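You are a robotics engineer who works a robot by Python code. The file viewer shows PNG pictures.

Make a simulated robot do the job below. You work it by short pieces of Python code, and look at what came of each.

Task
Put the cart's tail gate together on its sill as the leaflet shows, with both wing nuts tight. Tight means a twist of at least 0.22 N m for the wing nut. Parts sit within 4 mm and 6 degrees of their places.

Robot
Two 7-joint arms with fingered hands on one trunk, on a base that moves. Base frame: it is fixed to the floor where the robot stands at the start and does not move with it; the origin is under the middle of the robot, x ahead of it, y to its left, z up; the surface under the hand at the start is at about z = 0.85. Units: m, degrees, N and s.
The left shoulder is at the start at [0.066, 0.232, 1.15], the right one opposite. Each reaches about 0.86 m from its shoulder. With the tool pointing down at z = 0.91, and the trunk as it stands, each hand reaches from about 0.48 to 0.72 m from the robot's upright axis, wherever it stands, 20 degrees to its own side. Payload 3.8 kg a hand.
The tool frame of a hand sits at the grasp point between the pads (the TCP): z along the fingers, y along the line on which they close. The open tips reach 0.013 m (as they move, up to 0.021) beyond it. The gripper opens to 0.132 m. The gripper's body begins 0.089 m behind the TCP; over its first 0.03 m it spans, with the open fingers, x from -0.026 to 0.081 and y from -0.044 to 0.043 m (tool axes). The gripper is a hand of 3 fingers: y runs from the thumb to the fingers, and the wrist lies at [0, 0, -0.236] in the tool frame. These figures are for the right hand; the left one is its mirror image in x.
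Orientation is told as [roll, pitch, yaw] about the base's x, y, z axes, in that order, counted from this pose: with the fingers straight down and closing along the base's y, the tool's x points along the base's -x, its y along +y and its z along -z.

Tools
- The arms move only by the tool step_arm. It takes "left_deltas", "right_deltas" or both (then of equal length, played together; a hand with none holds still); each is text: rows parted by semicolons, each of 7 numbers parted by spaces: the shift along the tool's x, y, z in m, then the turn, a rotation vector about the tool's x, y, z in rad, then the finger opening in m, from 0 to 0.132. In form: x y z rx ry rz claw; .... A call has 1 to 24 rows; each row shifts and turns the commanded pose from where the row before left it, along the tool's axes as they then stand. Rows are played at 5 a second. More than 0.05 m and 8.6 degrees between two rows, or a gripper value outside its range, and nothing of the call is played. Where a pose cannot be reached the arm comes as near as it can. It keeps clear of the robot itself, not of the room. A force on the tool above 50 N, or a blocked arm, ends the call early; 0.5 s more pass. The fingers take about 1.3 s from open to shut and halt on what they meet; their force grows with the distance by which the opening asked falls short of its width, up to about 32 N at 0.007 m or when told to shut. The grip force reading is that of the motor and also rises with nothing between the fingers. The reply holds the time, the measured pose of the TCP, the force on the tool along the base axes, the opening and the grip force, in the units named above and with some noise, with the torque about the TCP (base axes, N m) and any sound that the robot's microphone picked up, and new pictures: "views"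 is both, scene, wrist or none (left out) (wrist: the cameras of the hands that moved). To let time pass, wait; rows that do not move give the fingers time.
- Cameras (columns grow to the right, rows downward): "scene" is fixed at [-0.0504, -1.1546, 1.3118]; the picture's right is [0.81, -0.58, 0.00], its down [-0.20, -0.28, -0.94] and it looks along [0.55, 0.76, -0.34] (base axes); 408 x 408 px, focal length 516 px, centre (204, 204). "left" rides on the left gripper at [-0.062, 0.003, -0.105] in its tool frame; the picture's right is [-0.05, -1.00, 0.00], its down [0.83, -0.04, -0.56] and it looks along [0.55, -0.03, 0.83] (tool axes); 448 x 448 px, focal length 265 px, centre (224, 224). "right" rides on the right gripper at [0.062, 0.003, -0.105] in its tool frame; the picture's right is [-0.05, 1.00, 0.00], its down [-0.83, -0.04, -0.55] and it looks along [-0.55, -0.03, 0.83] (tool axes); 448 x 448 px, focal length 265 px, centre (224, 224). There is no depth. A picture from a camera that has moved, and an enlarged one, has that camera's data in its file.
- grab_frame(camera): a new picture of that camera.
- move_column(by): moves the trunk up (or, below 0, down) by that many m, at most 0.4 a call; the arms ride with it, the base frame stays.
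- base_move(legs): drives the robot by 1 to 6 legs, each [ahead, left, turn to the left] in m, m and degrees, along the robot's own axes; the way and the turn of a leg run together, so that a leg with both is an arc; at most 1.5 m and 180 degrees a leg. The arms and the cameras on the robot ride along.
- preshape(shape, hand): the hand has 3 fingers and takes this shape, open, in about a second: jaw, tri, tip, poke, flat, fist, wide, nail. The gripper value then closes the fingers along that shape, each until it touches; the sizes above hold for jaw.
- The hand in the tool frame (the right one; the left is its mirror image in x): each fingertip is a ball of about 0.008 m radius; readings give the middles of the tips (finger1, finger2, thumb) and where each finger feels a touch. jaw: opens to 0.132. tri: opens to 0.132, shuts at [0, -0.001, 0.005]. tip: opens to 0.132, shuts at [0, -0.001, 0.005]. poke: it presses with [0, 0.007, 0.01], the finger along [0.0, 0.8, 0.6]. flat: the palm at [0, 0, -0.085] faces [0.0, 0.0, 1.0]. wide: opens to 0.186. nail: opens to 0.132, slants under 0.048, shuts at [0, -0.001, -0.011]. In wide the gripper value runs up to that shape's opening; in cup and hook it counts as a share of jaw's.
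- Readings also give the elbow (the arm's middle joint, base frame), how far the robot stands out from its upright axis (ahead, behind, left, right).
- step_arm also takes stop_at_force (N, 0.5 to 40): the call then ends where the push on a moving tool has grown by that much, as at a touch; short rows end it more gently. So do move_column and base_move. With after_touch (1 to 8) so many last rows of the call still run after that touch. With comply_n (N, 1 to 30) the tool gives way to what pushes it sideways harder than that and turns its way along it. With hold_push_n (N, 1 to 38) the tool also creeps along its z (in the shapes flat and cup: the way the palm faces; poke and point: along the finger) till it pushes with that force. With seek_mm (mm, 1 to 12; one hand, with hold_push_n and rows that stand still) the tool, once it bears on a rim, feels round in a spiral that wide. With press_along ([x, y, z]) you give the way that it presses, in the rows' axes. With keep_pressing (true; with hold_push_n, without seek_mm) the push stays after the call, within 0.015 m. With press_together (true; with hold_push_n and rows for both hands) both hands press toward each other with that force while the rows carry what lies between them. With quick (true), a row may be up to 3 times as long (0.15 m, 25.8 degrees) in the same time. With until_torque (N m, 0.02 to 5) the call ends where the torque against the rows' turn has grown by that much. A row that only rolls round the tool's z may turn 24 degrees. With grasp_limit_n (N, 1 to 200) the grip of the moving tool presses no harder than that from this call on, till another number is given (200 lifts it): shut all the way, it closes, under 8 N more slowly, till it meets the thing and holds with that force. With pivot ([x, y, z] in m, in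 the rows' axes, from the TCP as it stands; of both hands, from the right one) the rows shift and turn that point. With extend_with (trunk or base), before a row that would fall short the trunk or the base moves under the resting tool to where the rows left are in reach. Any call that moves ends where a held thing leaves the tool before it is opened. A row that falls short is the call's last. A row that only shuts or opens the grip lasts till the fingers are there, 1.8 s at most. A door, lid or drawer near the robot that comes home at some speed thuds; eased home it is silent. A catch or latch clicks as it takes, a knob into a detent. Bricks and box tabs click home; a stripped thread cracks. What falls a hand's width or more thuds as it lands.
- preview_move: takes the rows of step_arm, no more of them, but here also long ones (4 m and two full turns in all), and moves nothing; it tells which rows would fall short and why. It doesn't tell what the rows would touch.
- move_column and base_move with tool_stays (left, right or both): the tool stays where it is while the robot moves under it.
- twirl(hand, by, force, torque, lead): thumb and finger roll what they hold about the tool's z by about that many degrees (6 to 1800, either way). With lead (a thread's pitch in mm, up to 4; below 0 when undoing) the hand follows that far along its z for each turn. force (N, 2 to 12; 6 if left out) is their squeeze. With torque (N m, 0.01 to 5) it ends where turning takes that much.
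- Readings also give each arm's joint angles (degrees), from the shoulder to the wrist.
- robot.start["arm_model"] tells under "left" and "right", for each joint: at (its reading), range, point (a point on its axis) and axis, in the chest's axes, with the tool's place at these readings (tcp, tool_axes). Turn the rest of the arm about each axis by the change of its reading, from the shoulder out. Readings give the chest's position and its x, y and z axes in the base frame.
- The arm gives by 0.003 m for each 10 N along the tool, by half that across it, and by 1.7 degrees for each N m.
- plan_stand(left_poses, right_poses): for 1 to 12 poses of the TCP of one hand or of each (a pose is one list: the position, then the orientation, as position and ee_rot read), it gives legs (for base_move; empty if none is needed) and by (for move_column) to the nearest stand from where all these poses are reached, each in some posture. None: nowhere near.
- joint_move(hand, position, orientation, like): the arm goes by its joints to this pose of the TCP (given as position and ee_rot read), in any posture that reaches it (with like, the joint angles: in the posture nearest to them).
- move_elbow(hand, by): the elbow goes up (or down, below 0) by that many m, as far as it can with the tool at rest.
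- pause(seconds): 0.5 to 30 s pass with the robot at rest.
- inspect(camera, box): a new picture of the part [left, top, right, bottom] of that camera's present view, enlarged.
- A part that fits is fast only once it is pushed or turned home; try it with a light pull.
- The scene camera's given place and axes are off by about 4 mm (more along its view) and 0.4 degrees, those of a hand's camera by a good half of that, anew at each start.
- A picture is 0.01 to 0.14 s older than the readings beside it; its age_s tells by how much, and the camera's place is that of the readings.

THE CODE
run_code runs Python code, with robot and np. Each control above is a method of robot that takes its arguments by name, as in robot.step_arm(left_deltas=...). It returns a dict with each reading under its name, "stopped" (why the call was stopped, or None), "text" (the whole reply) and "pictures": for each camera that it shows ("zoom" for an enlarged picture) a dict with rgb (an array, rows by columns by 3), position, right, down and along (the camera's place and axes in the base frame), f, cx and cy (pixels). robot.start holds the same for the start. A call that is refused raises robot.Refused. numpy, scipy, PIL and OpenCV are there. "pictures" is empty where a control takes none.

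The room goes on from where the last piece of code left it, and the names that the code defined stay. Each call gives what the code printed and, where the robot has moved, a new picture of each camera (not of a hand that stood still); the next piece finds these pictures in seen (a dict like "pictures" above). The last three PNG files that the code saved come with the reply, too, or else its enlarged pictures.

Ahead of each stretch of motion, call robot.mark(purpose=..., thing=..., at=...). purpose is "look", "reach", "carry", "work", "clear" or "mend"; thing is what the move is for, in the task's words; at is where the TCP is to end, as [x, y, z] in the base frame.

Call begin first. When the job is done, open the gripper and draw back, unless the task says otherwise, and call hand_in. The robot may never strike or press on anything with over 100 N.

Request:
begin()

```text
The code runs in /workdir/runs/start0.
time_s: 0.0
left_position: [0.4371, -0.0426, 1.1057]
left_ee_rot: [0.0, -0.1, 0.1]
left_ft_force: [0.8, 0.5, 0.0]
left_ft_torque: [0.01, 0.0, 0.01]
left_gripper_width: 0.132
left_grip_force: 0.1
left_shape: jaw
left_fingertips: [[-0.0118, 0.074, 0.0054], [0.0117, 0.0736, 0.0045], [0.0002, -0.0757, 0.0043]]
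left_joint angles: [141.9, 37.3, -88.5, 84.1, -55.7, 89.3, -15.1]
left_elbow: [0.3349, 0.2395, 1.3271]
right_position: [0.3166, -0.4221, 1.2157]
right_ee_rot: [0.0, -0.1, 0.0]
right_ft_force: [0.0, -0.2, 0.2]
right_ft_torque: [-0.02, 0.0, 0.0]
right_gripper_width: 0.1318
right_grip_force: 0.1
right_shape: jaw
right_fingertips: [[0.0121, 0.0735, 0.0048], [-0.012, 0.0743, 0.0049], [-0.0001, -0.0749, 0.0042]]
right_joint angles: [47.1, 130.6, 0.5, 96.4, -46.6, 111.0, 109.3]
right_elbow: [0.054, -0.4926, 1.3267]
trunk travel left (down, up): [-0.425, 0.057]
robot x, y, heading: [0.0002, -0.0009, 0.3]
stands out: [0.524, 0.28, 0.309, 0.567]
chest position: [0.0231, -0.0008, 1.1285]
chest axes: [[0.9395, 0.0, -0.3425], [0.0, 1.0, 0.0], [0.3425, 0.0, 0.9395]]
at 0 s; pictures: scene, right, left
```

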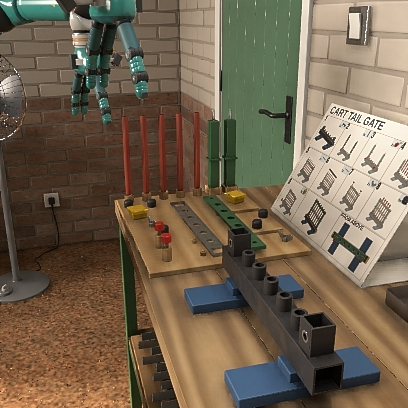

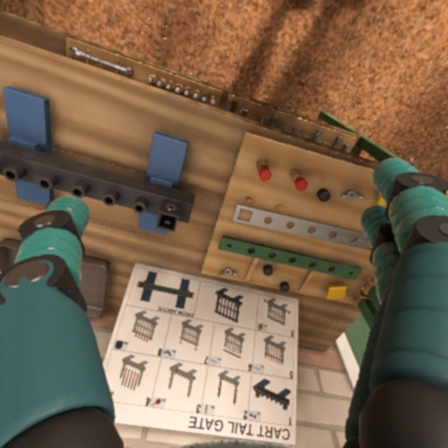

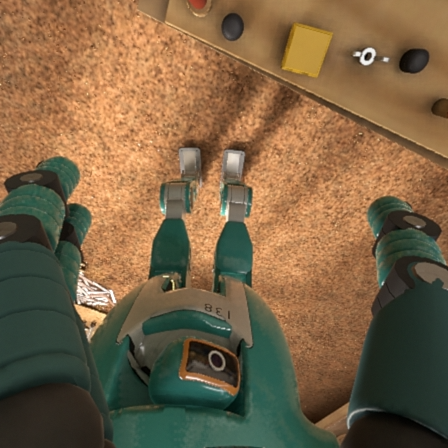

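```python
from PIL import Image
def save(p,name,scale=1):
    im=Image.fromarray(p['rgb'])
    if scale!=1: im=im.resize((int(im.width*scale),int(im.height*scale)),Image.LANCZOS)
    im.save(name)
def zoom(cam,box,name=None):
    r=robot.inspect(camera=cam,box=box)
    p=r['pictures']['zoom']
    if name: save(p,name)
    return p
print(robot.start.keys())
for k,p in robot.start['pictures'].items():
    print(k,{a:b for a,b in p.items() if a!='rgb'})
z=zoom('right',[100,250,310,448],'a.png');print(z['rgb'].shape,{a:b for a,b in z.items() if a!='rgb'})
z=zoom('scene',[268,95,408,290],'b.png')
z=zoom('scene',[105,100,305,300],'c.png')
print(robot.start['arm_model'])
```

```text
dict_keys(['stopped', 'text', 'time_s', 'left_position', 'left_ee_rot', 'left_ft_force', 'left_ft_torque', 'left_gripper_width', 'left_grip_force', 'left_shape', 'left_fingertips', 'left_joint angles', 'left_elbow', 'right_position', 'right_ee_rot', 'right_ft_force', 'right_ft_torque', 'right_gripper_width', 'right_grip_force', 'right_shape', 'right_fingertips', 'right_joint angles', 'right_elbow', 'trunk travel left (down, up)', 'robot x, y, heading', 'stands out', 'chest position', 'chest axes', 'pictures', 'arm_model'])
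scene {'position': array([-0.0504, -1.1546,  1.3118]), 'right': array([ 0.8127, -0.5827,  0.    ]), 'down': array([-0.1987, -0.2771, -0.9401]), 'along': array([ 0.5478,  0.764 , -0.341 ]), 'f': 516.3, 'cx': 204.0, 'cy': 204.0, 'age_s': 0.055}
right {'position': array([ 0.2547, -0.4192,  1.3227]), 'right': array([5.090e-02, 9.987e-01, 3.000e-04]), 'down': array([ 0.8306, -0.0425,  0.5552]), 'along': array([ 0.5545, -0.028 , -0.8317]), 'f': 264.6, 'cx': 224.0, 'cy': 224.0, 'age_s': 0.05}
left {'position': array([ 0.501 , -0.0399,  1.2111]), 'right': array([ 5.450e-02, -9.985e-01, -8.000e-04]), 'down': array([-0.8321, -0.0458,  0.5528]), 'along': array([-0.5519, -0.0295, -0.8333]), 'f': 264.6, 'cx': 224.0, 'cy': 224.0, 'age_s': 0.052}
(448, 448, 3) {'position': array([ 0.2547, -0.4192,  1.3227]), 'right': array([5.090e-02, 9.987e-01, 3.000e-04]), 'down': array([ 0.8306, -0.0425,  0.5552]), 'along': array([ 0.5545, -0.028 , -0.8317]), 'f': 564.6, 'cx': 264.5, 'cy': -29.9, 'age_s': 0.05}
{'left': {'at': [141.94, 37.28, -88.52, 84.13, -55.65, 89.3, -15.08], 'range': [[-66.0, 170.0], [-23.0, 147.0], [-147.0, 147.0], [2.0, 144.0], [-164.0, 164.0], [-115.0, 115.0], [-172.0, 172.0]], 'point': [[0.02, 0.1739, 0.0], [0.0326, 0.2321, 0.0348], [0.0886, 0.2427, 0.113], [0.2249, 0.2385, 0.2952], [0.2651, 0.1527, 0.3265], [0.3156, -0.0426, 0.3424], [0.3345, -0.0426, 0.2908]], 'axis': [[0.0, -0.9553, -0.2955], [-0.7874, -0.1822, 0.5889], [-0.5789, -0.1097, -0.808], [0.7926, 0.1568, -0.5892], [-0.2496, 0.9652, -0.0788], [0.9065, 0.2615, 0.3315], [-0.3436, 0.0006, 0.9391]], 'slides': [False, False, False, False, False, False, False], 'tcp': [0.3968, -0.0427, 0.1205], 'tool_axes': [[-0.9391, -0.0013, -0.3436], [-0.001, 1.0, -0.001], [0.3436, -0.0006, -0.9391]]}, 'right': {'at': [47.06, 130.6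, 0.45, 96.44, -46.55, 111.0, 109.34], 'range': [[-66.0, 170.0], [-23.0, 147.0], [-147.0, 147.0], [2.0, 144.0], [-164.0, 164.0], [-115.0, 115.0], [-172.0, 172.0]], 'point': [[0.02, -0.1739, 0.0], [0.0349, -0.241, 0.0062], [0.0068, -0.3181, 0.0574], [-0.0388, -0.4913, 0.1978], [0.0219, -0.4846, 0.2766], [0.1644, -0.4221, 0.406], [0.1833, -0.4221, 0.3543]], 'axis': [[0.0, -0.9553, 0.2955], [-0.6812, -0.2163, -0.6994], [-0.2908, -0.7967, 0.5297], [-0.6772, 0.5625, 0.4743], [0.7043, 0.3088, 0.6393], [-0.311, 0.9437, -0.1132], [0.3435, 0.0005, -0.9392]], 'slides': [False, False, False, False, False, False, False], 'tcp': [0.2456, -0.422, 0.184], 'tool_axes': [[-0.9392, 0.0003, -0.3435], [0.0001, 1.0, 0.0006], [0.3435, 0.0005, -0.9392]]}}
at 0 s; pictures: a.png, b.png, c.png
```

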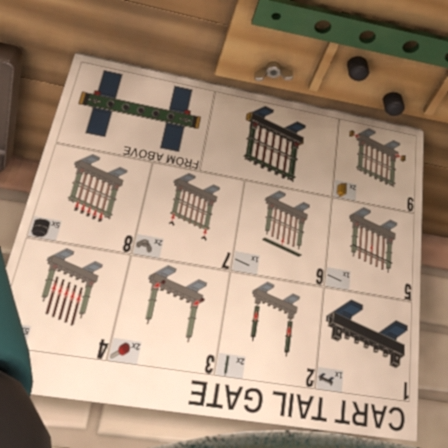

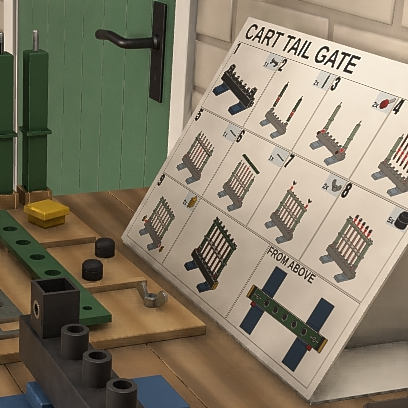

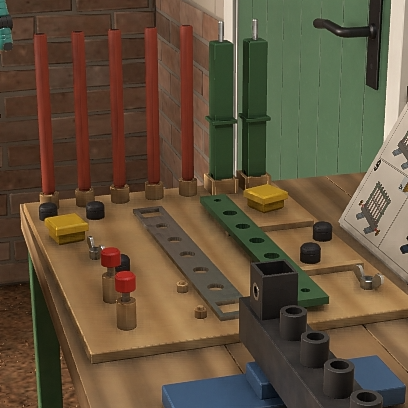

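```python
def mosaic(ims,name,cols=2):
    h=max(i.shape[0] for i in ims);w=max(i.shape[1] for i in ims)
    rows=(len(ims)+cols-1)//cols
    M=np.zeros((rows*h,cols*w,3),np.uint8)
    for k,i in enumerate(ims):
        r,c=divmod(k,cols);M[r*h:r*h+i.shape[0],c*w:c*w+i.shape[1]]=i
    Image.fromarray(M).save(name)
def rot180(p): return p['rgb'][::-1,::-1]
b=[[230,350,305,425],[165,345,240,420],[105,335,180,410],[235,305,310,380],[170,300,245,375],[110,295,185,370]]
mosaic([rot180(zoom('right',x)) for x in b],'a.png',3)
b=[[235,275,310,350],[190,270,265,345],[125,255,200,330]]
mosaic([rot180(zoom('right',x)) for x in b],'b.png',3)
b=[[310,105,378,173],[340,115,408,183],[285,140,353,208],[330,150,398,218],[275,175,343,243],[320,205,388,273]]
mosaic([zoom('scene',x)['rgb'] for x in b],'c.png',3)
```

```text
at 0 s; pictures: a.png, b.png, c.png
```

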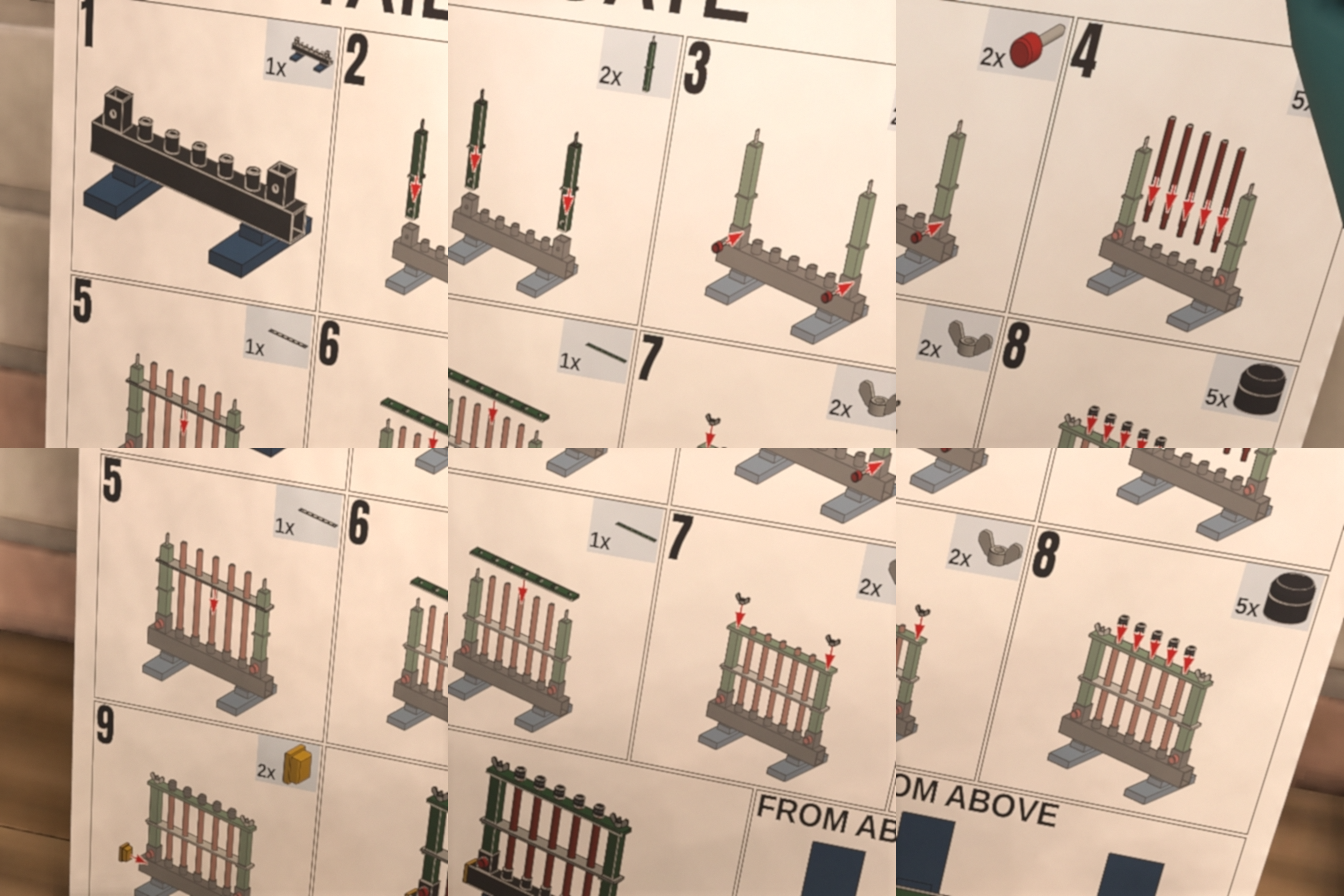

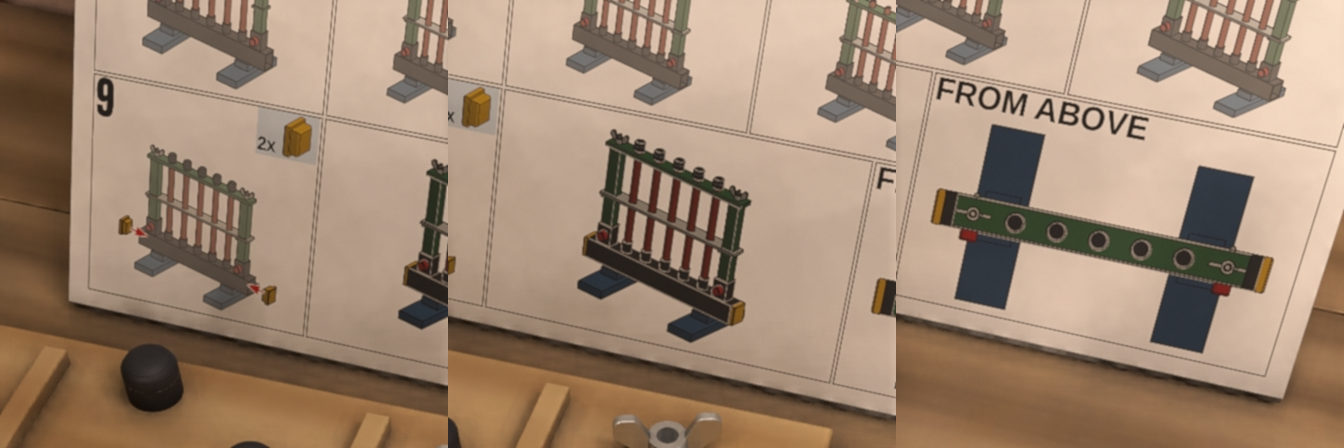

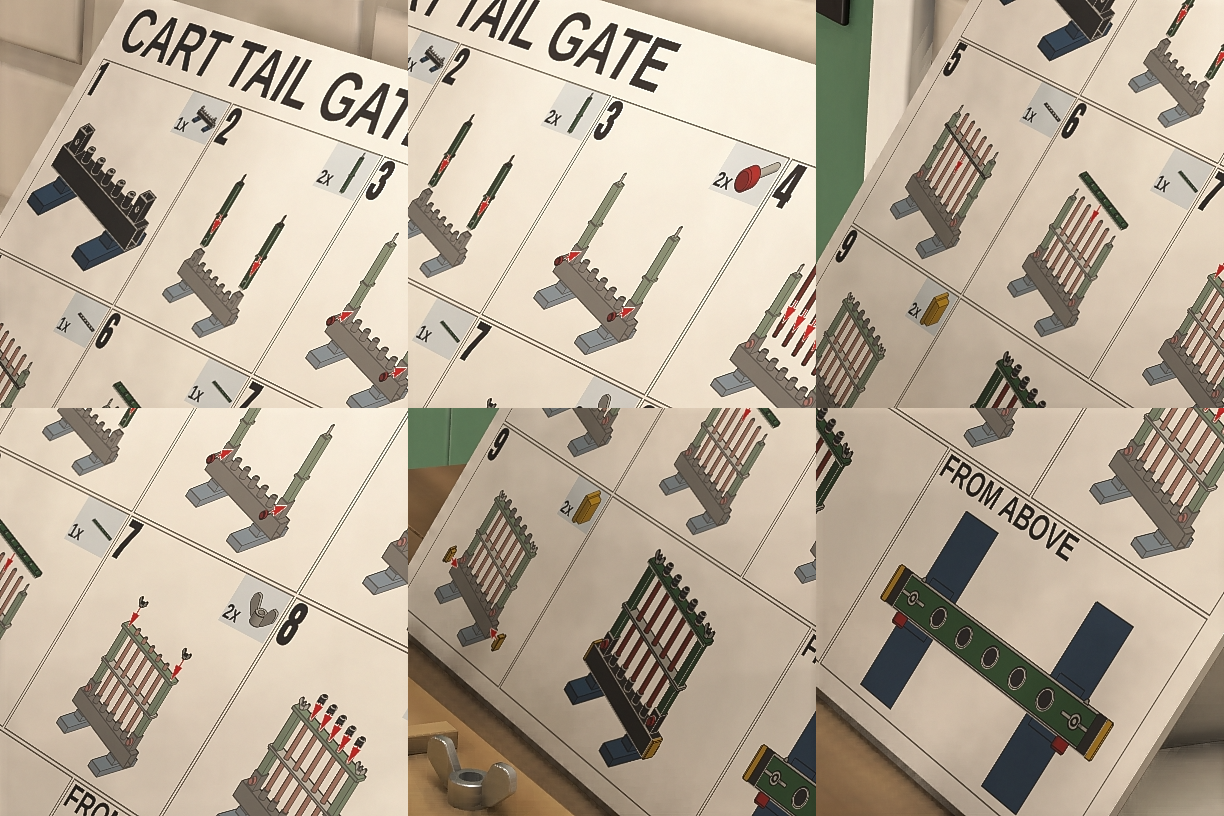

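```python
import pickle
def hires(cam,box,s=6):
    """stitch enlarged tiles; returns picture dict"""
    N=408 if cam=='scene' else 448
    t={6:(68 if cam=='scene' else 74.6667),4:N/4,3:N/3,2:N/2}[s]
    l,tp,r,b=box
    nx=int(np.ceil((r-l)/t-1e-3));ny=int(np.ceil((b-tp)/t-1e-3))
    l=min(l,N-nx*t);tp=min(tp,N-ny*t)
    M=np.zeros((ny*N,nx*N,3),np.uint8);P=None
    for j in range(ny):
        for i in range(nx):
            p=zoom(cam,[l+i*t,tp+j*t,min(N,l+(i+1)*t),min(N,tp+(j+1)*t)])
            if P is None: P=dict(p)
            else:
                if abs(p['cx']+i*N-P['cx'])>0.6 or abs(p['cy']+j*N-P['cy'])>0.6 or abs(p['f']-P['f'])>1: print('tile off',i,j,p['cx']+i*N-P['cx'],p['cy']+j*N-P['cy'],p['f'],P['f'])
            M[j*N:(j+1)*N,i*N:(i+1)*N]=p['rgb']
    P['rgb']=M
    return P
S1=hires('scene',[110,105,314,309],6);save(S1,'a.png');print({a:b for a,b in S1.items() if a!='rgb'})
S2=hires('scene',[180,204,384,408],6);save(S2,'b.png');print({a:b for a,b in S2.items() if a!='rgb'})
R1=hires('right',[200,110,424,334],4);save(R1,'c.png');print({a:b for a,b in R1.items() if a!='rgb'})
```

```text
{'position': array([-0.0504, -1.1546,  1.3118]), 'right': array([ 0.8127, -0.5827,  0.    ]), 'down': array([-0.1987, -0.2771, -0.9401]), 'along': array([ 0.5478,  0.764 , -0.341 ]), 'f': 3097.5, 'cx': 564.0, 'cy': 594.0, 'age_s': 0.055}
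{'position': array([-0.0504, -1.1546,  1.3118]), 'right': array([ 0.8127, -0.5827,  0.    ]), 'down': array([-0.1987, -0.2771, -0.9401]), 'along': array([ 0.5478,  0.764 , -0.341 ]), 'f': 3097.5, 'cx': 144.0, 'cy': 0.0, 'age_s': 0.055}
{'position': array([ 0.2547, -0.4192,  1.3227]), 'right': array([5.090e-02, 9.987e-01, 3.000e-04]), 'down': array([ 0.8306, -0.0425,  0.5552]), 'along': array([ 0.5545, -0.028 , -0.8317]), 'f': 1058.6, 'cx': 96.0, 'cy': 456.0, 'age_s': 0.05}
at 0 s; pictures: a.png, b.png, c.png
```

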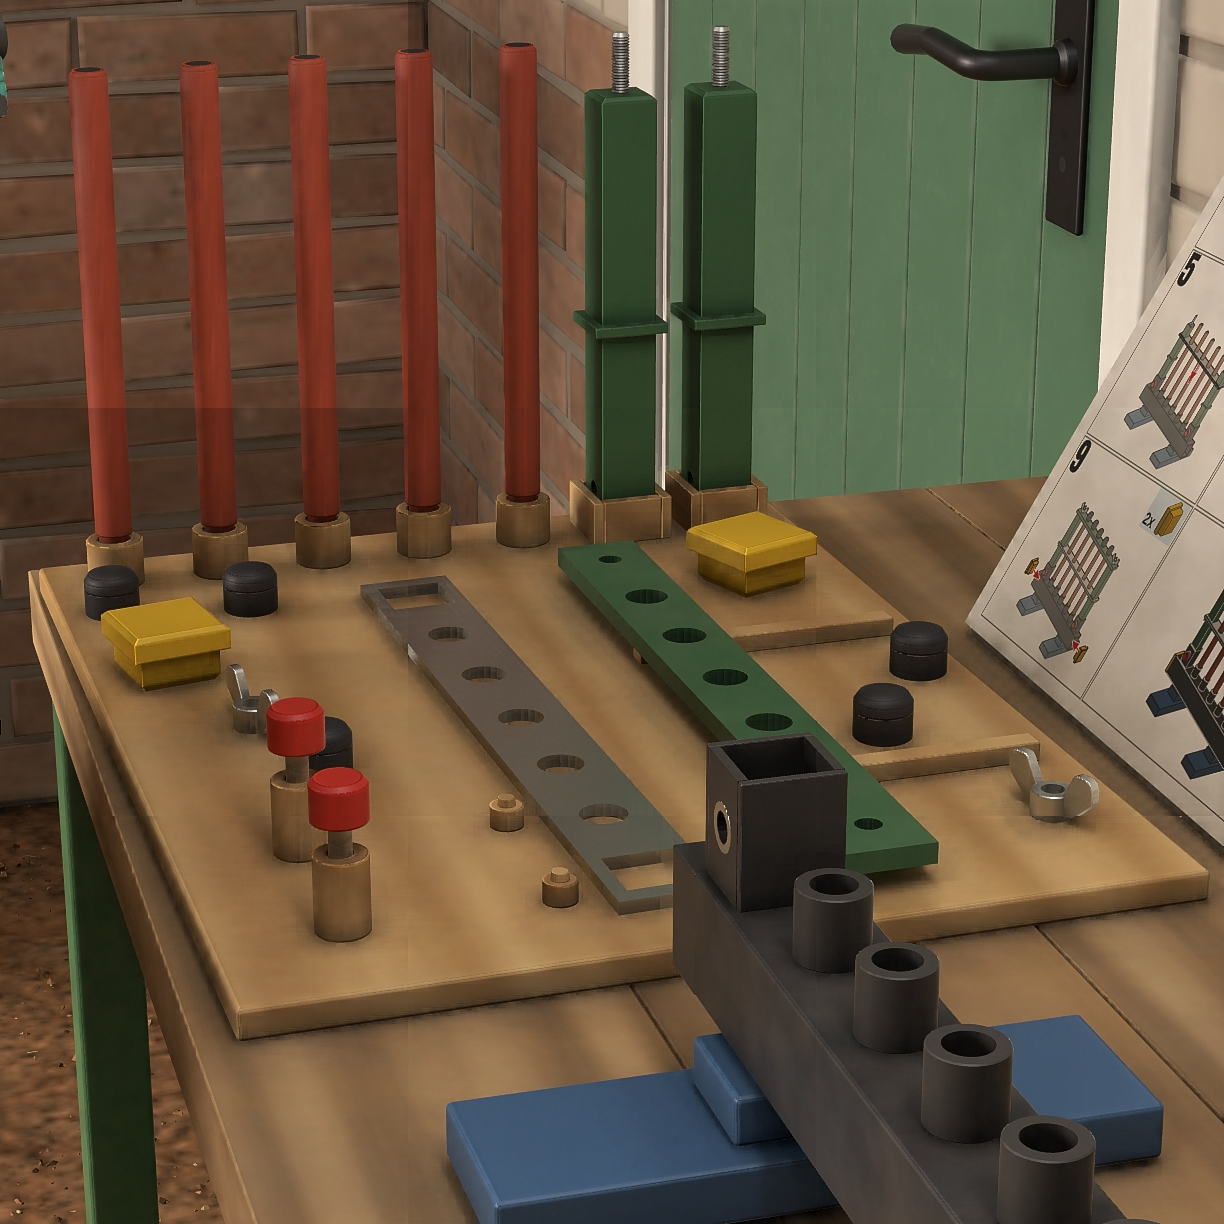

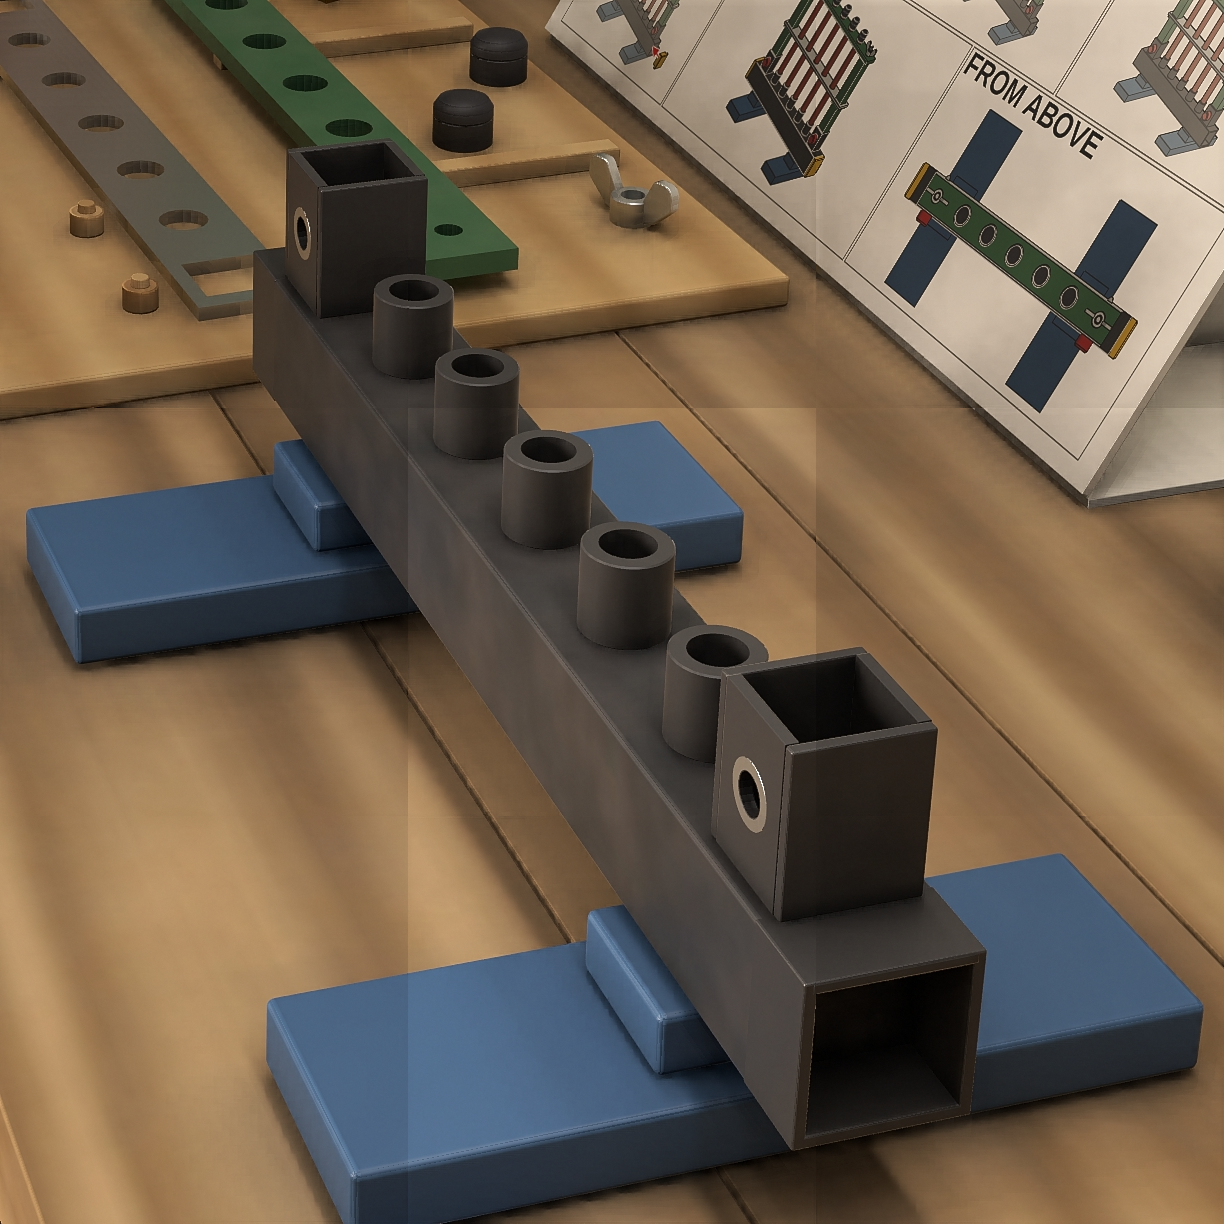

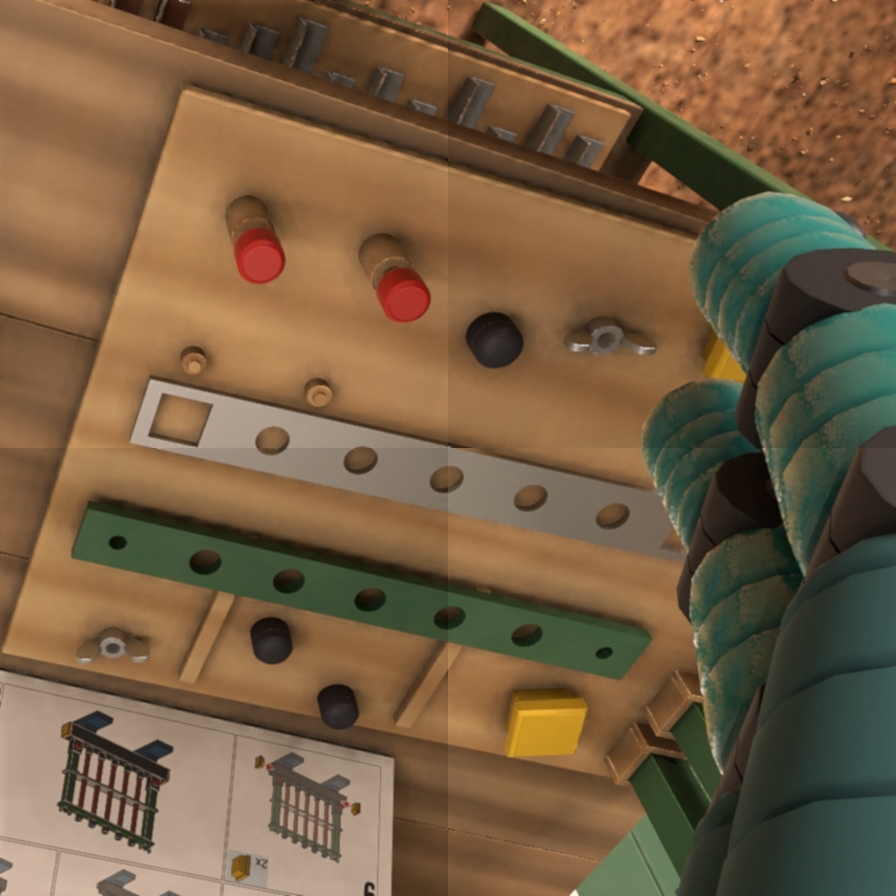

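```python
R2=hires('right',[0,80,224,304],4);save(R2,'a.png');print({a:b for a,b in R2.items() if a!='rgb'})
L1=hires('left',[112,0,448,112],4);save(L1,'b.png');print({a:b for a,b in L1.items() if a!='rgb'})
S0=hires('scene',[0,0,408,408],3);save(S0,'c.png');print({a:b for a,b in S0.items() if a!='rgb'})
```

```text
{'position': array([ 0.2547, -0.4192,  1.3227]), 'right': array([5.090e-02, 9.987e-01, 3.000e-04]), 'down': array([ 0.8306, -0.0425,  0.5552]), 'along': array([ 0.5545, -0.028 , -0.8317]), 'f': 1058.6, 'cx': 896.0, 'cy': 576.0, 'age_s': 0.05}
{'position': array([ 0.501 , -0.0399,  1.2111]), 'right': array([ 5.450e-02, -9.985e-01, -8.000e-04]), 'down': array([-0.8321, -0.0458,  0.5528]), 'along': array([-0.5519, -0.0295, -0.8333]), 'f': 1058.6, 'cx': 448.0, 'cy': 896.0, 'age_s': 0.052}
{'position': array([-0.0504, -1.1546,  1.3118]), 'right': array([ 0.8127, -0.5827,  0.    ]), 'down': array([-0.1987, -0.2771, -0.9401]), 'along': array([ 0.5478,  0.764 , -0.341 ]), 'f': 1548.8, 'cx': 612.0, 'cy': 612.0, 'age_s': 0.055}
at 0 s; pictures: a.png, b.png, c.png
```

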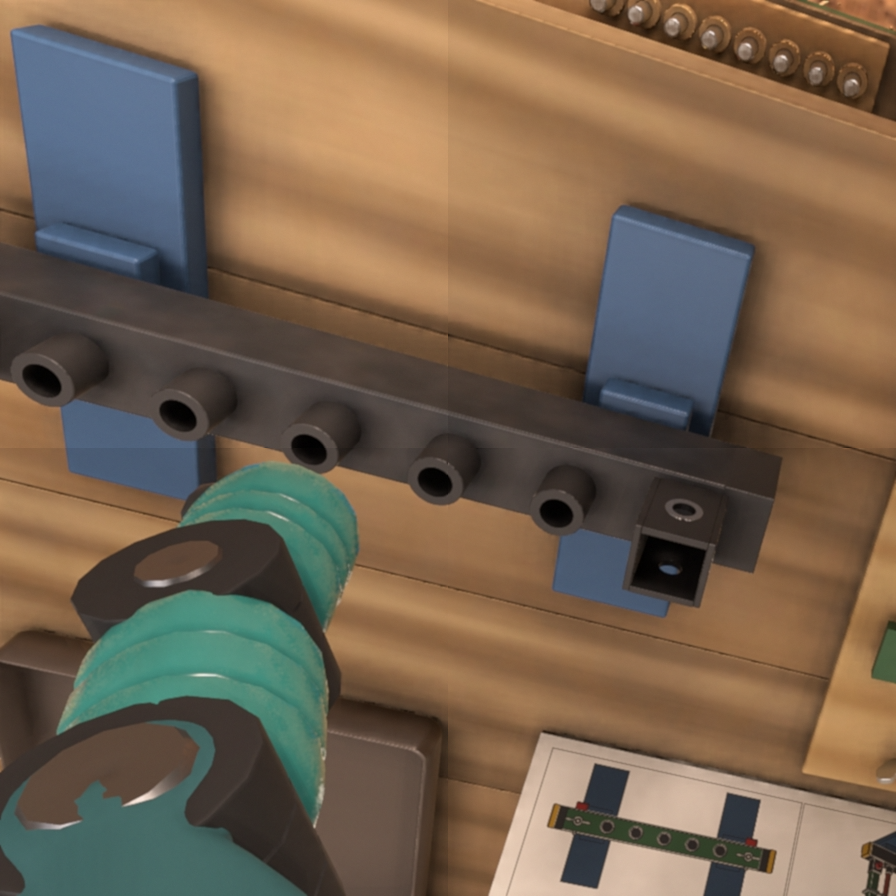

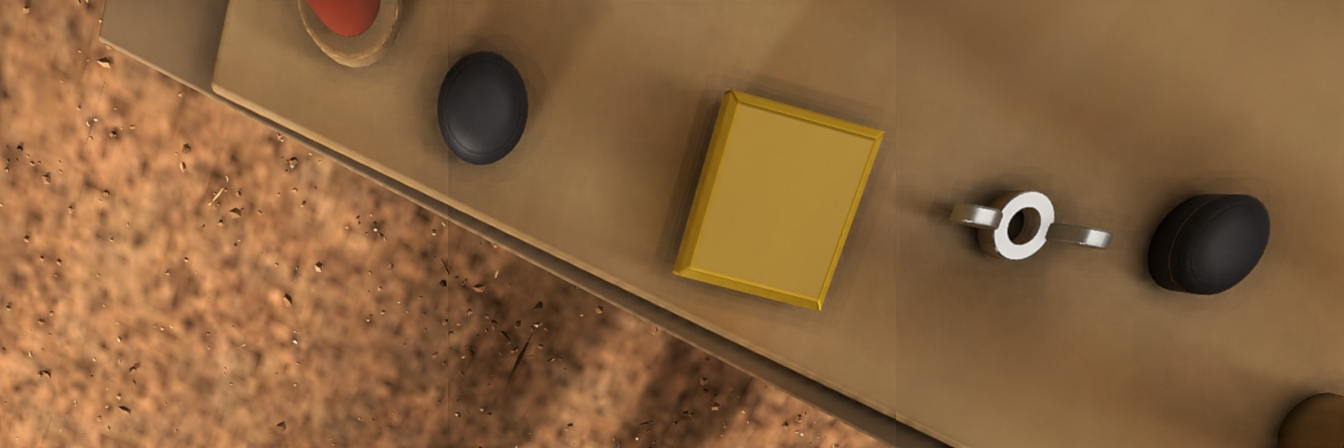

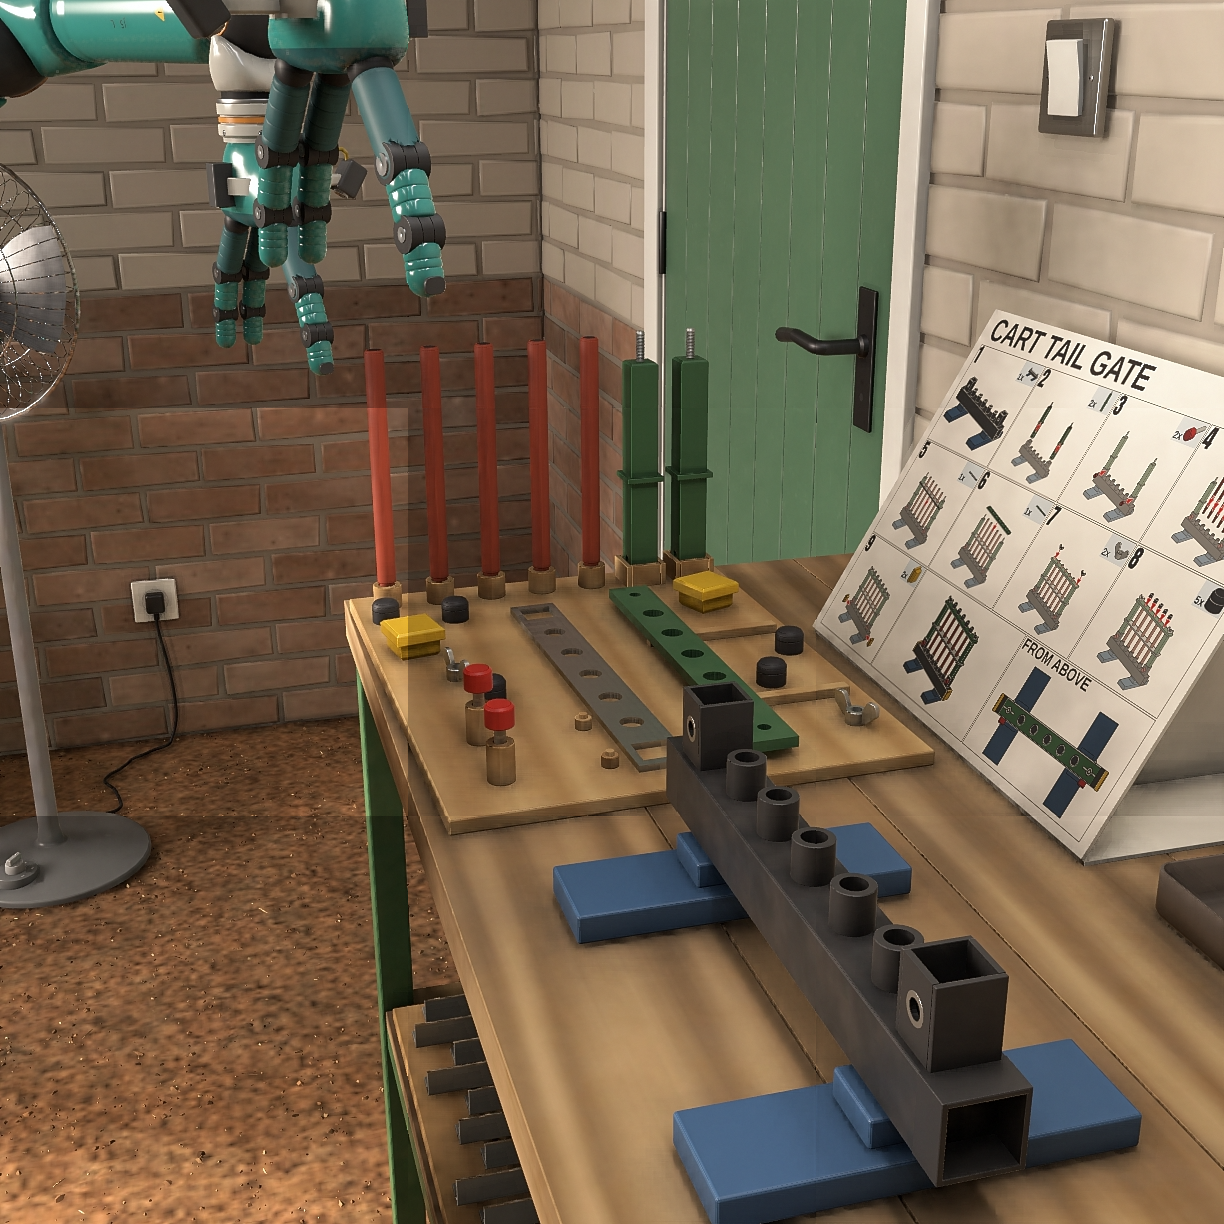

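```python
np.set_printoptions(precision=4,suppress=True,linewidth=150)
def ray(p,u,v):
    d=p['along']+p['right']*(u-p['cx'])/p['f']+p['down']*(v-p['cy'])/p['f']
    return np.array(p['position'],float),d/np.linalg.norm(d)
def tri(*obs):
    A=np.zeros((3,3));b=np.zeros(3);rs=[]
    for p,u,v in obs:
        o,d=ray(p,u,v);M=np.eye(3)-np.outer(d,d);A+=M;b+=M@o;rs.append((o,M))
    x=np.linalg.solve(A,b)
    return x,[round(1000*np.linalg.norm(M@(x-o)),1) for o,M in rs]
def onz(p,u,v,z):
    o,d=ray(p,u,v);return o+d*(z-o[2])/d[2]
def onplane(p,u,v,p0,n):
    o,d=ray(p,u,v);return o+d*((np.array(p0)-o)@n)/(d@n)
def proj(p,X):
    d=np.array(X)-p['position'];z=d@p['along']
    return np.array([p['cx']+p['f']*(d@p['right'])/z,p['cy']+p['f']*(d@p['down'])/z])
C={
'trayA':[(S1,238,1012),(R1,185,90)],
'trayB':[(S1,1207,870),(R1,3,652)],
'trayC':[(S1,38,568),(L1,214,88)],
'pin1':[(S1,338,779),(R1,261,260)],
'pin2':[(S1,295,708),(R1,404,299)],
'g1':[(S1,603,812),(R1,272,440)],'g2':[(S1,561,763),(R1,360,460)],'g3':[(S1,521,716),(R1,446,479)],'g4':[(S1,483,673),(R1,530,497)],'g5':[(S1,447,633),(R1,612,515)],
't0':[(S1,868,823),(R1,118,542)],'t2':[(S1,768,721),(R1,288,581)],'t3':[(S1,725,676),(R1,370,599)],'t4':[(S1,684,635),(R1,449,617)],'t5':[(S1,646,596),(R1,527,635)],'t6':[(S1,608,559),(R1,604,652)],
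'w1':[(S1,1051,788),(R1,113,647)],'w2':[(S1,252,703),(R1,604,341),(L1,1024,225)],
's1':[(S2,414,290),(R2,556,512)],'s2':[(S2,478,365),(R2,436,481)],'s3':[(S2,548,449),(R2,310,448)],'s4':[(S2,628,543),(R2,178,413)],'s5':[(S2,717,650),(R2,41,378)],
'pinhole':[(S2,302,233),(R2,684,510)],
'footA':[(S2,28,510),(R2,752,247)],'footB':[(S2,77,612),(R2,618,208)],'footC':[(S2,268,1000),(R2,190,75)],'footD':[(S2,355,1176),(R2,14,33)],
'peg1':[(S1,560,872),(R1,194,363)],'peg2':[(S1,506,798),(R1,319,394)],
}
T={}
for k,o in C.items():
    x,e=tri(*o);T[k]=x;print(k,x,e)
```

```text
trayA [ 0.3766 -0.3862  0.8555] [np.float64(2.1), np.float64(2.1)]
trayB [ 0.6965 -0.4963  0.8611] [np.float64(3.0), np.float64(3.0)]
trayC [0.5167 0.0263 0.8562] [np.float64(5.0), np.float64(5.0)]
pin1 [ 0.432  -0.359   0.9121] [np.float64(2.2), np.float64(2.2)]
pin2 [ 0.4527 -0.2978  0.9121] [np.float64(2.4), np.float64(2.4)]
g1 [ 0.5518 -0.3428  0.8642] [np.float64(2.9), np.float64(2.9)]
g2 [ 0.567  -0.2962  0.8634] [np.float64(3.1), np.float64(3.1)]
g3 [ 0.5814 -0.2498  0.8634] [np.float64(3.2), np.float64(3.2)]
g4 [ 0.5955 -0.2033  0.8632] [np.float64(3.3), np.float64(3.3)]
g5 [ 0.6096 -0.1568  0.863 ] [np.float64(3.7), np.float64(3.7)]
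t0 [ 0.6047 -0.4243  0.8762] [np.float64(3.0), np.float64(3.0)]
t2 [ 0.636  -0.3322  0.8763] [np.float64(3.5), np.float64(3.5)]
t3 [ 0.6522 -0.2859  0.8756] [np.float64(3.3), np.float64(3.3)]
t4 [ 0.668  -0.2401  0.8752] [np.float64(3.6), np.float64(3.6)]
t5 [ 0.6842 -0.1936  0.8748] [np.float64(3.8), np.float64(3.8)]
t6 [ 0.6994 -0.1469  0.8749] [np.float64(4.1), np.float64(4.1)]
w1 [ 0.6858 -0.4304  0.8712] [np.float64(3.1), np.float64(3.1)]
w2 [ 0.499  -0.1917  0.8717] [np.float64(6.4), np.float64(3.3), np.float64(5.0)]
s1 [ 0.4641 -0.5683  0.9467] [np.float64(2.5), np.float64(2.5)]
s2 [ 0.4476 -0.6132  0.9467] [np.float64(2.2), np.float64(2.2)]
s3 [ 0.4306 -0.6584  0.9469] [np.float64(2.1), np.float64(2.1)]
s4 [ 0.4134 -0.7039  0.9472] [np.float64(1.7), np.float64(1.7)]
s5 [ 0.3965 -0.7492  0.9475] [np.float64(1.8), np.float64(1.8)]
pinhole [ 0.4666 -0.5162  0.9444] [np.float64(2.9), np.float64(2.9)]
footA [ 0.3864 -0.4878  0.8652] [np.float64(0.2), np.float64(0.2)]
footB [ 0.3669 -0.542   0.8648] [np.float64(0.6), np.float64(0.6)]
footC [ 0.3083 -0.7019  0.8637] [np.float64(0.2), np.float64(0.2)]
footD [ 0.2881 -0.7601  0.867 ] [np.float64(1.9), np.float64(1.9)]
peg1 [ 0.5031 -0.3834  0.8689] [np.float64(2.1), np.float64(2.1)]
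peg2 [ 0.5238 -0.3215  0.8687] [np.float64(2.1), np.float64(2.1)]
at 0 s; pictures: none, as the robot has not moved
```

```python
rs=[robot.grab_frame(camera='right') for _ in range(12)]
print(rs[0]['text'])
print(rs[0].keys())
P=np.array([r['pictures']['right']['position'] for r in rs]);print(P.mean(0),P.std(0))
A=np.array([r['pictures']['right']['along'] for r in rs]);print(A.mean(0),A.std(0))
def crop(p,box,s=3):
    l,t,r,b=box
    im=Image.fromarray(p['rgb']).crop(box).resize(((r-l)*s,(b-t)*s),Image.BICUBIC)
    return np.array(im)
mosaic([crop(S1,(560,10,790,160),3),crop(S1,(560,400,790,550),3),crop(S1,(60,480,290,700),3),crop(S1,(220,650,450,950),2)],'a.png',2)
mosaic([crop(S1,(340,540,680,740),3),crop(S1,(470,740,810,940),3)],'b.png',1)
H=hires('scene',[40,0,176,136],6);save(H,'c.png')
```

```text
taken
dict_keys(['stopped', 'text', 'taken', 'pictures'])
[ 0.2547 -0.4192  1.3227] [0. 0. 0.]
[ 0.5545 -0.028  -0.8317] [0. 0. 0.]
at 0 s; pictures: a.png, b.png, c.png
```

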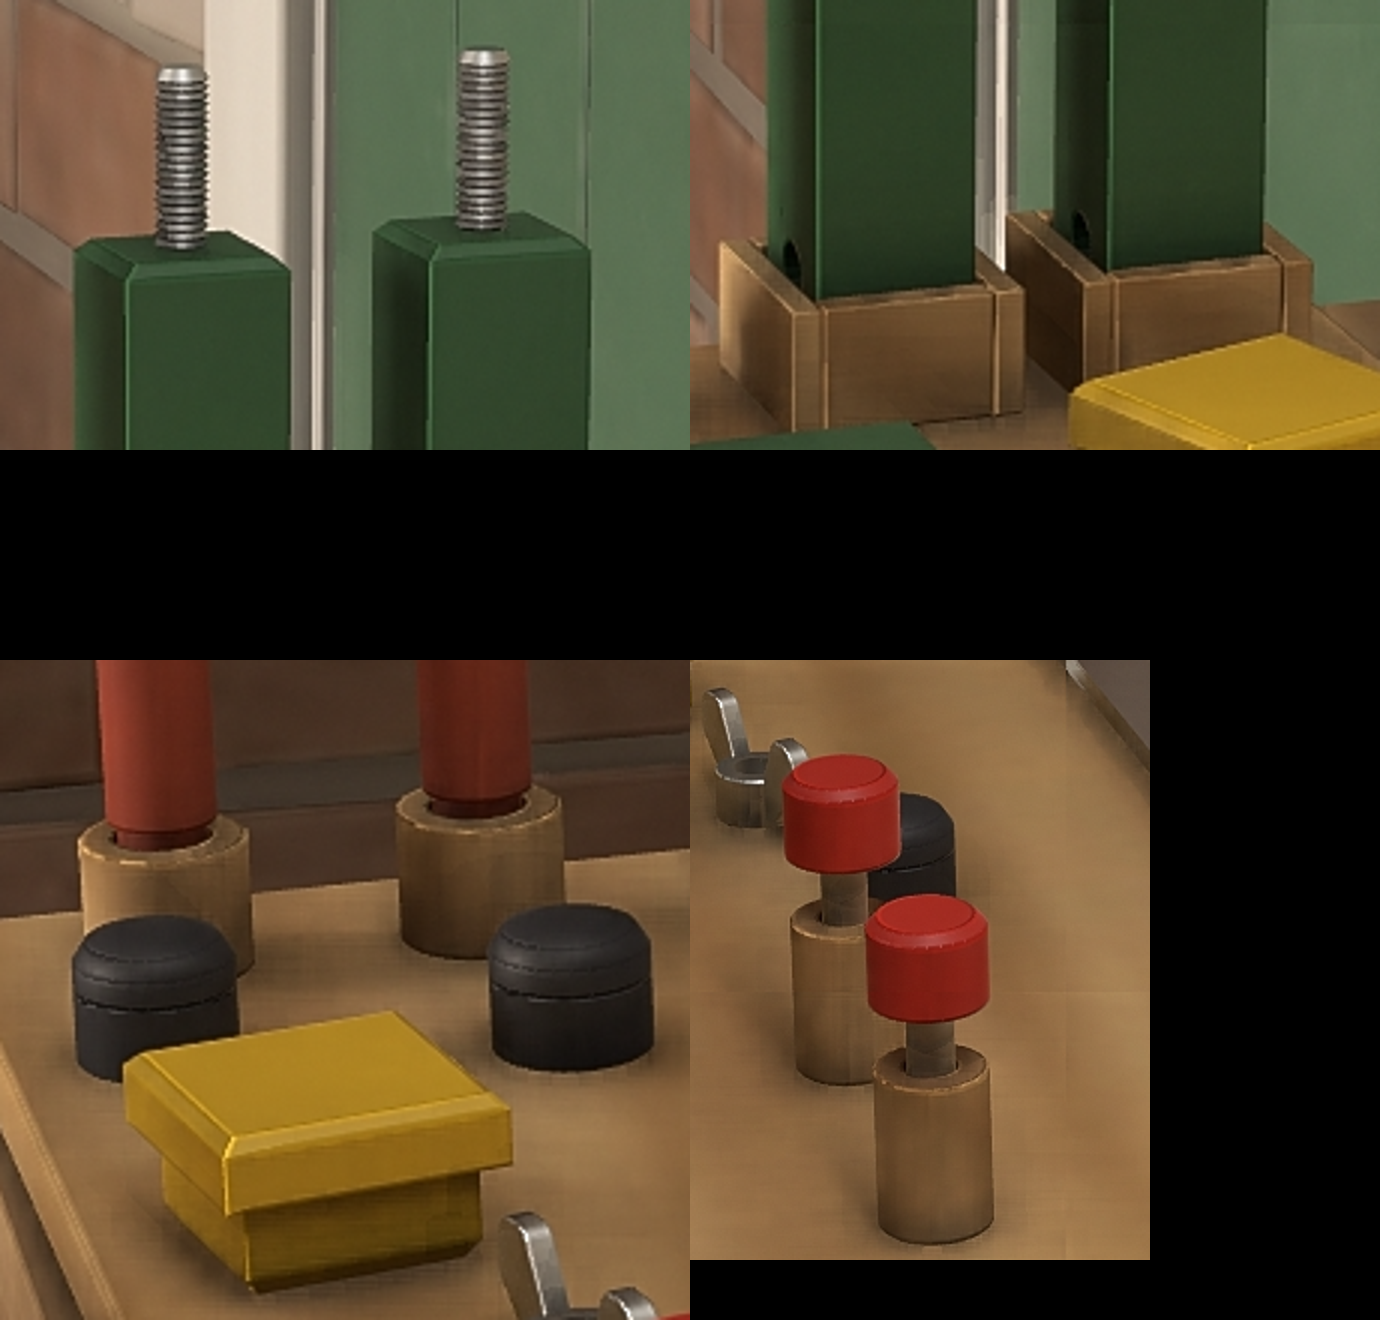

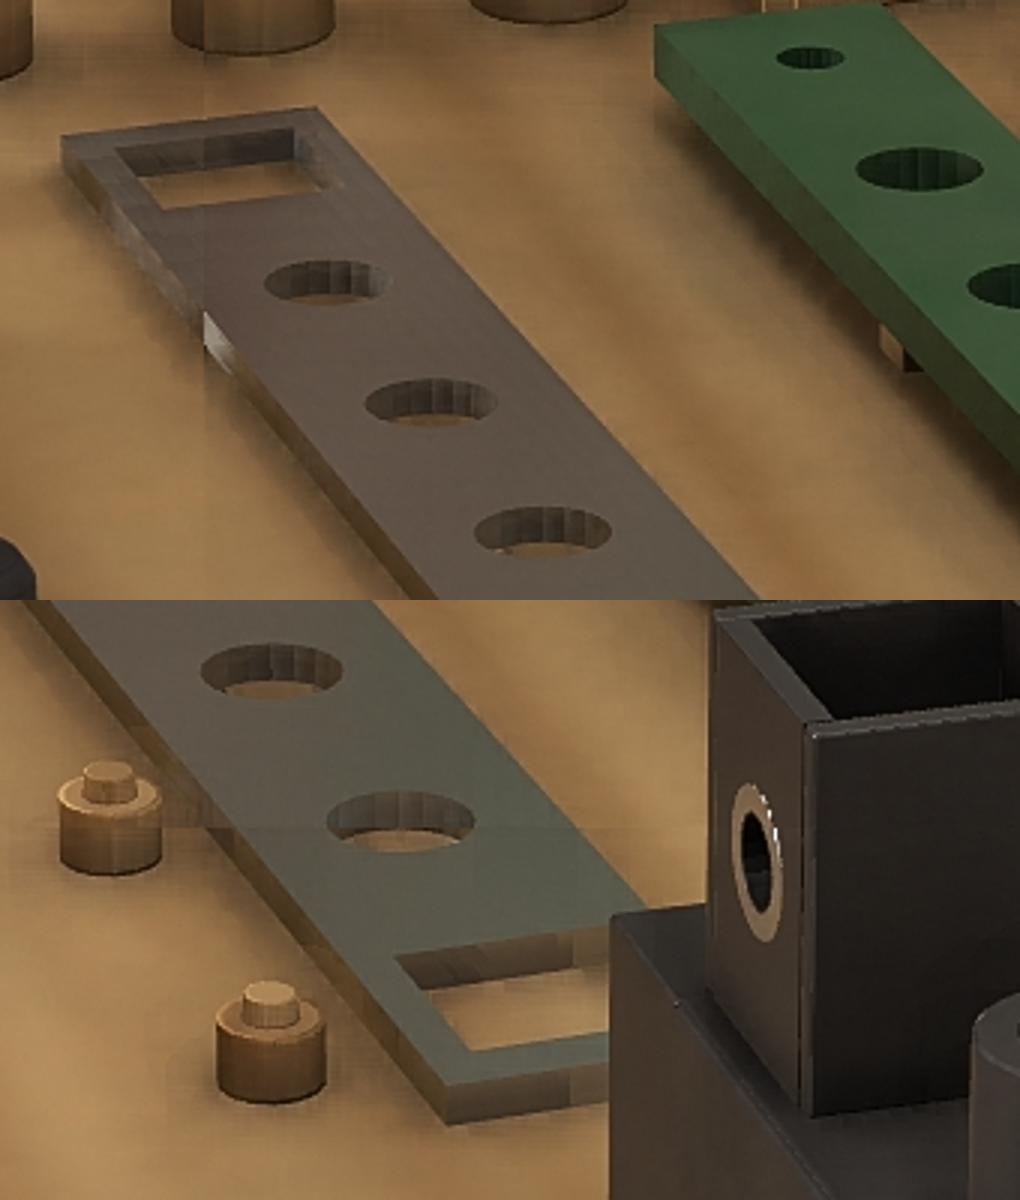

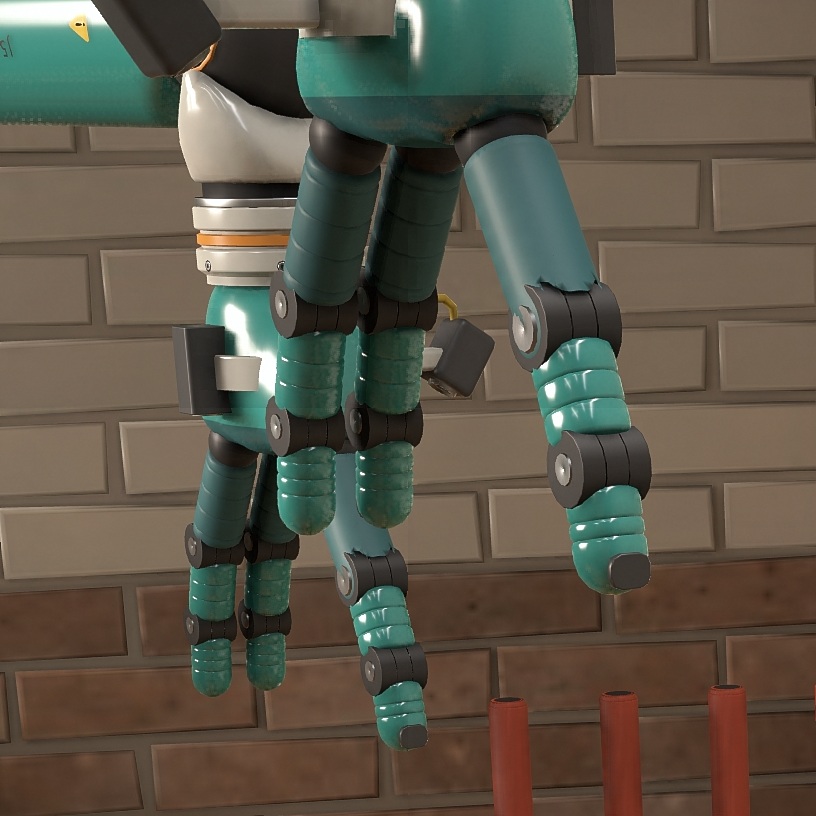

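```python
from scipy.spatial.transform import Rotation as Ro
from scipy.optimize import least_squares
R0=np.diag([-1.,1,-1])
def Rm(rpy): return Ro.from_euler('xyz',rpy,degrees=True).as_matrix()@R0
def rpy(R): return Ro.from_matrix(R@R0).as_euler('xyz',degrees=True)
for p in (S0,S1,S2,H): p['cam']='scene'; p['id']='scene'
for p in (R1,R2): p['cam']='right'; p['id']='r0'
L1['cam']='left';L1['id']='l0'
CAL={'scene':np.zeros(6),'right':np.zeros(6),'left':np.zeros(6)}
def camR(p):
    M=np.array([p['right'],p['down'],p['along']],float).T
    U,_,Vt=np.linalg.svd(M);return U@Vt
def corr(p,cal=None,extra=None):
    c=(CAL if cal is None else cal)[p['cam']]
    if extra is not None: c=c+extra
    if '_R' not in p: p['_R']=camR(p)
    R=p['_R'];q=dict(p);R2_=R@Ro.from_rotvec(c[3:]).as_matrix()
    q['position']=np.array(p['position'])+R@c[:3];q['right'],q['down'],q['along']=R2_.T
    return q
st=robot.start
def tipsW(r,h):
    return np.array(r[h+'_position'])+np.array(r[h+'_fingertips'])@Rm(r[h+'_ee_rot']).T
tr=tipsW(st,'right');tl=tipsW(st,'left');print(tr,tl)
for x in list(tr)+list(tl): print(proj(H,x))
```

```text
[[ 0.3045 -0.3486  1.2109]
 [ 0.3286 -0.3478  1.2108]
 [ 0.3167 -0.497   1.2115]] [[ 0.4488  0.0314  1.1003]
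 [ 0.4253  0.031   1.1012]
 [ 0.437  -0.1183  1.1014]]
[319.3962 494.2465]
[399.0954 488.1236]
[627.7928 548.5244]
[277.7052 657.2485]
[222.866  661.0348]
[414.8878 713.7804]
at 0 s; pictures: none, as the robot has not moved
```

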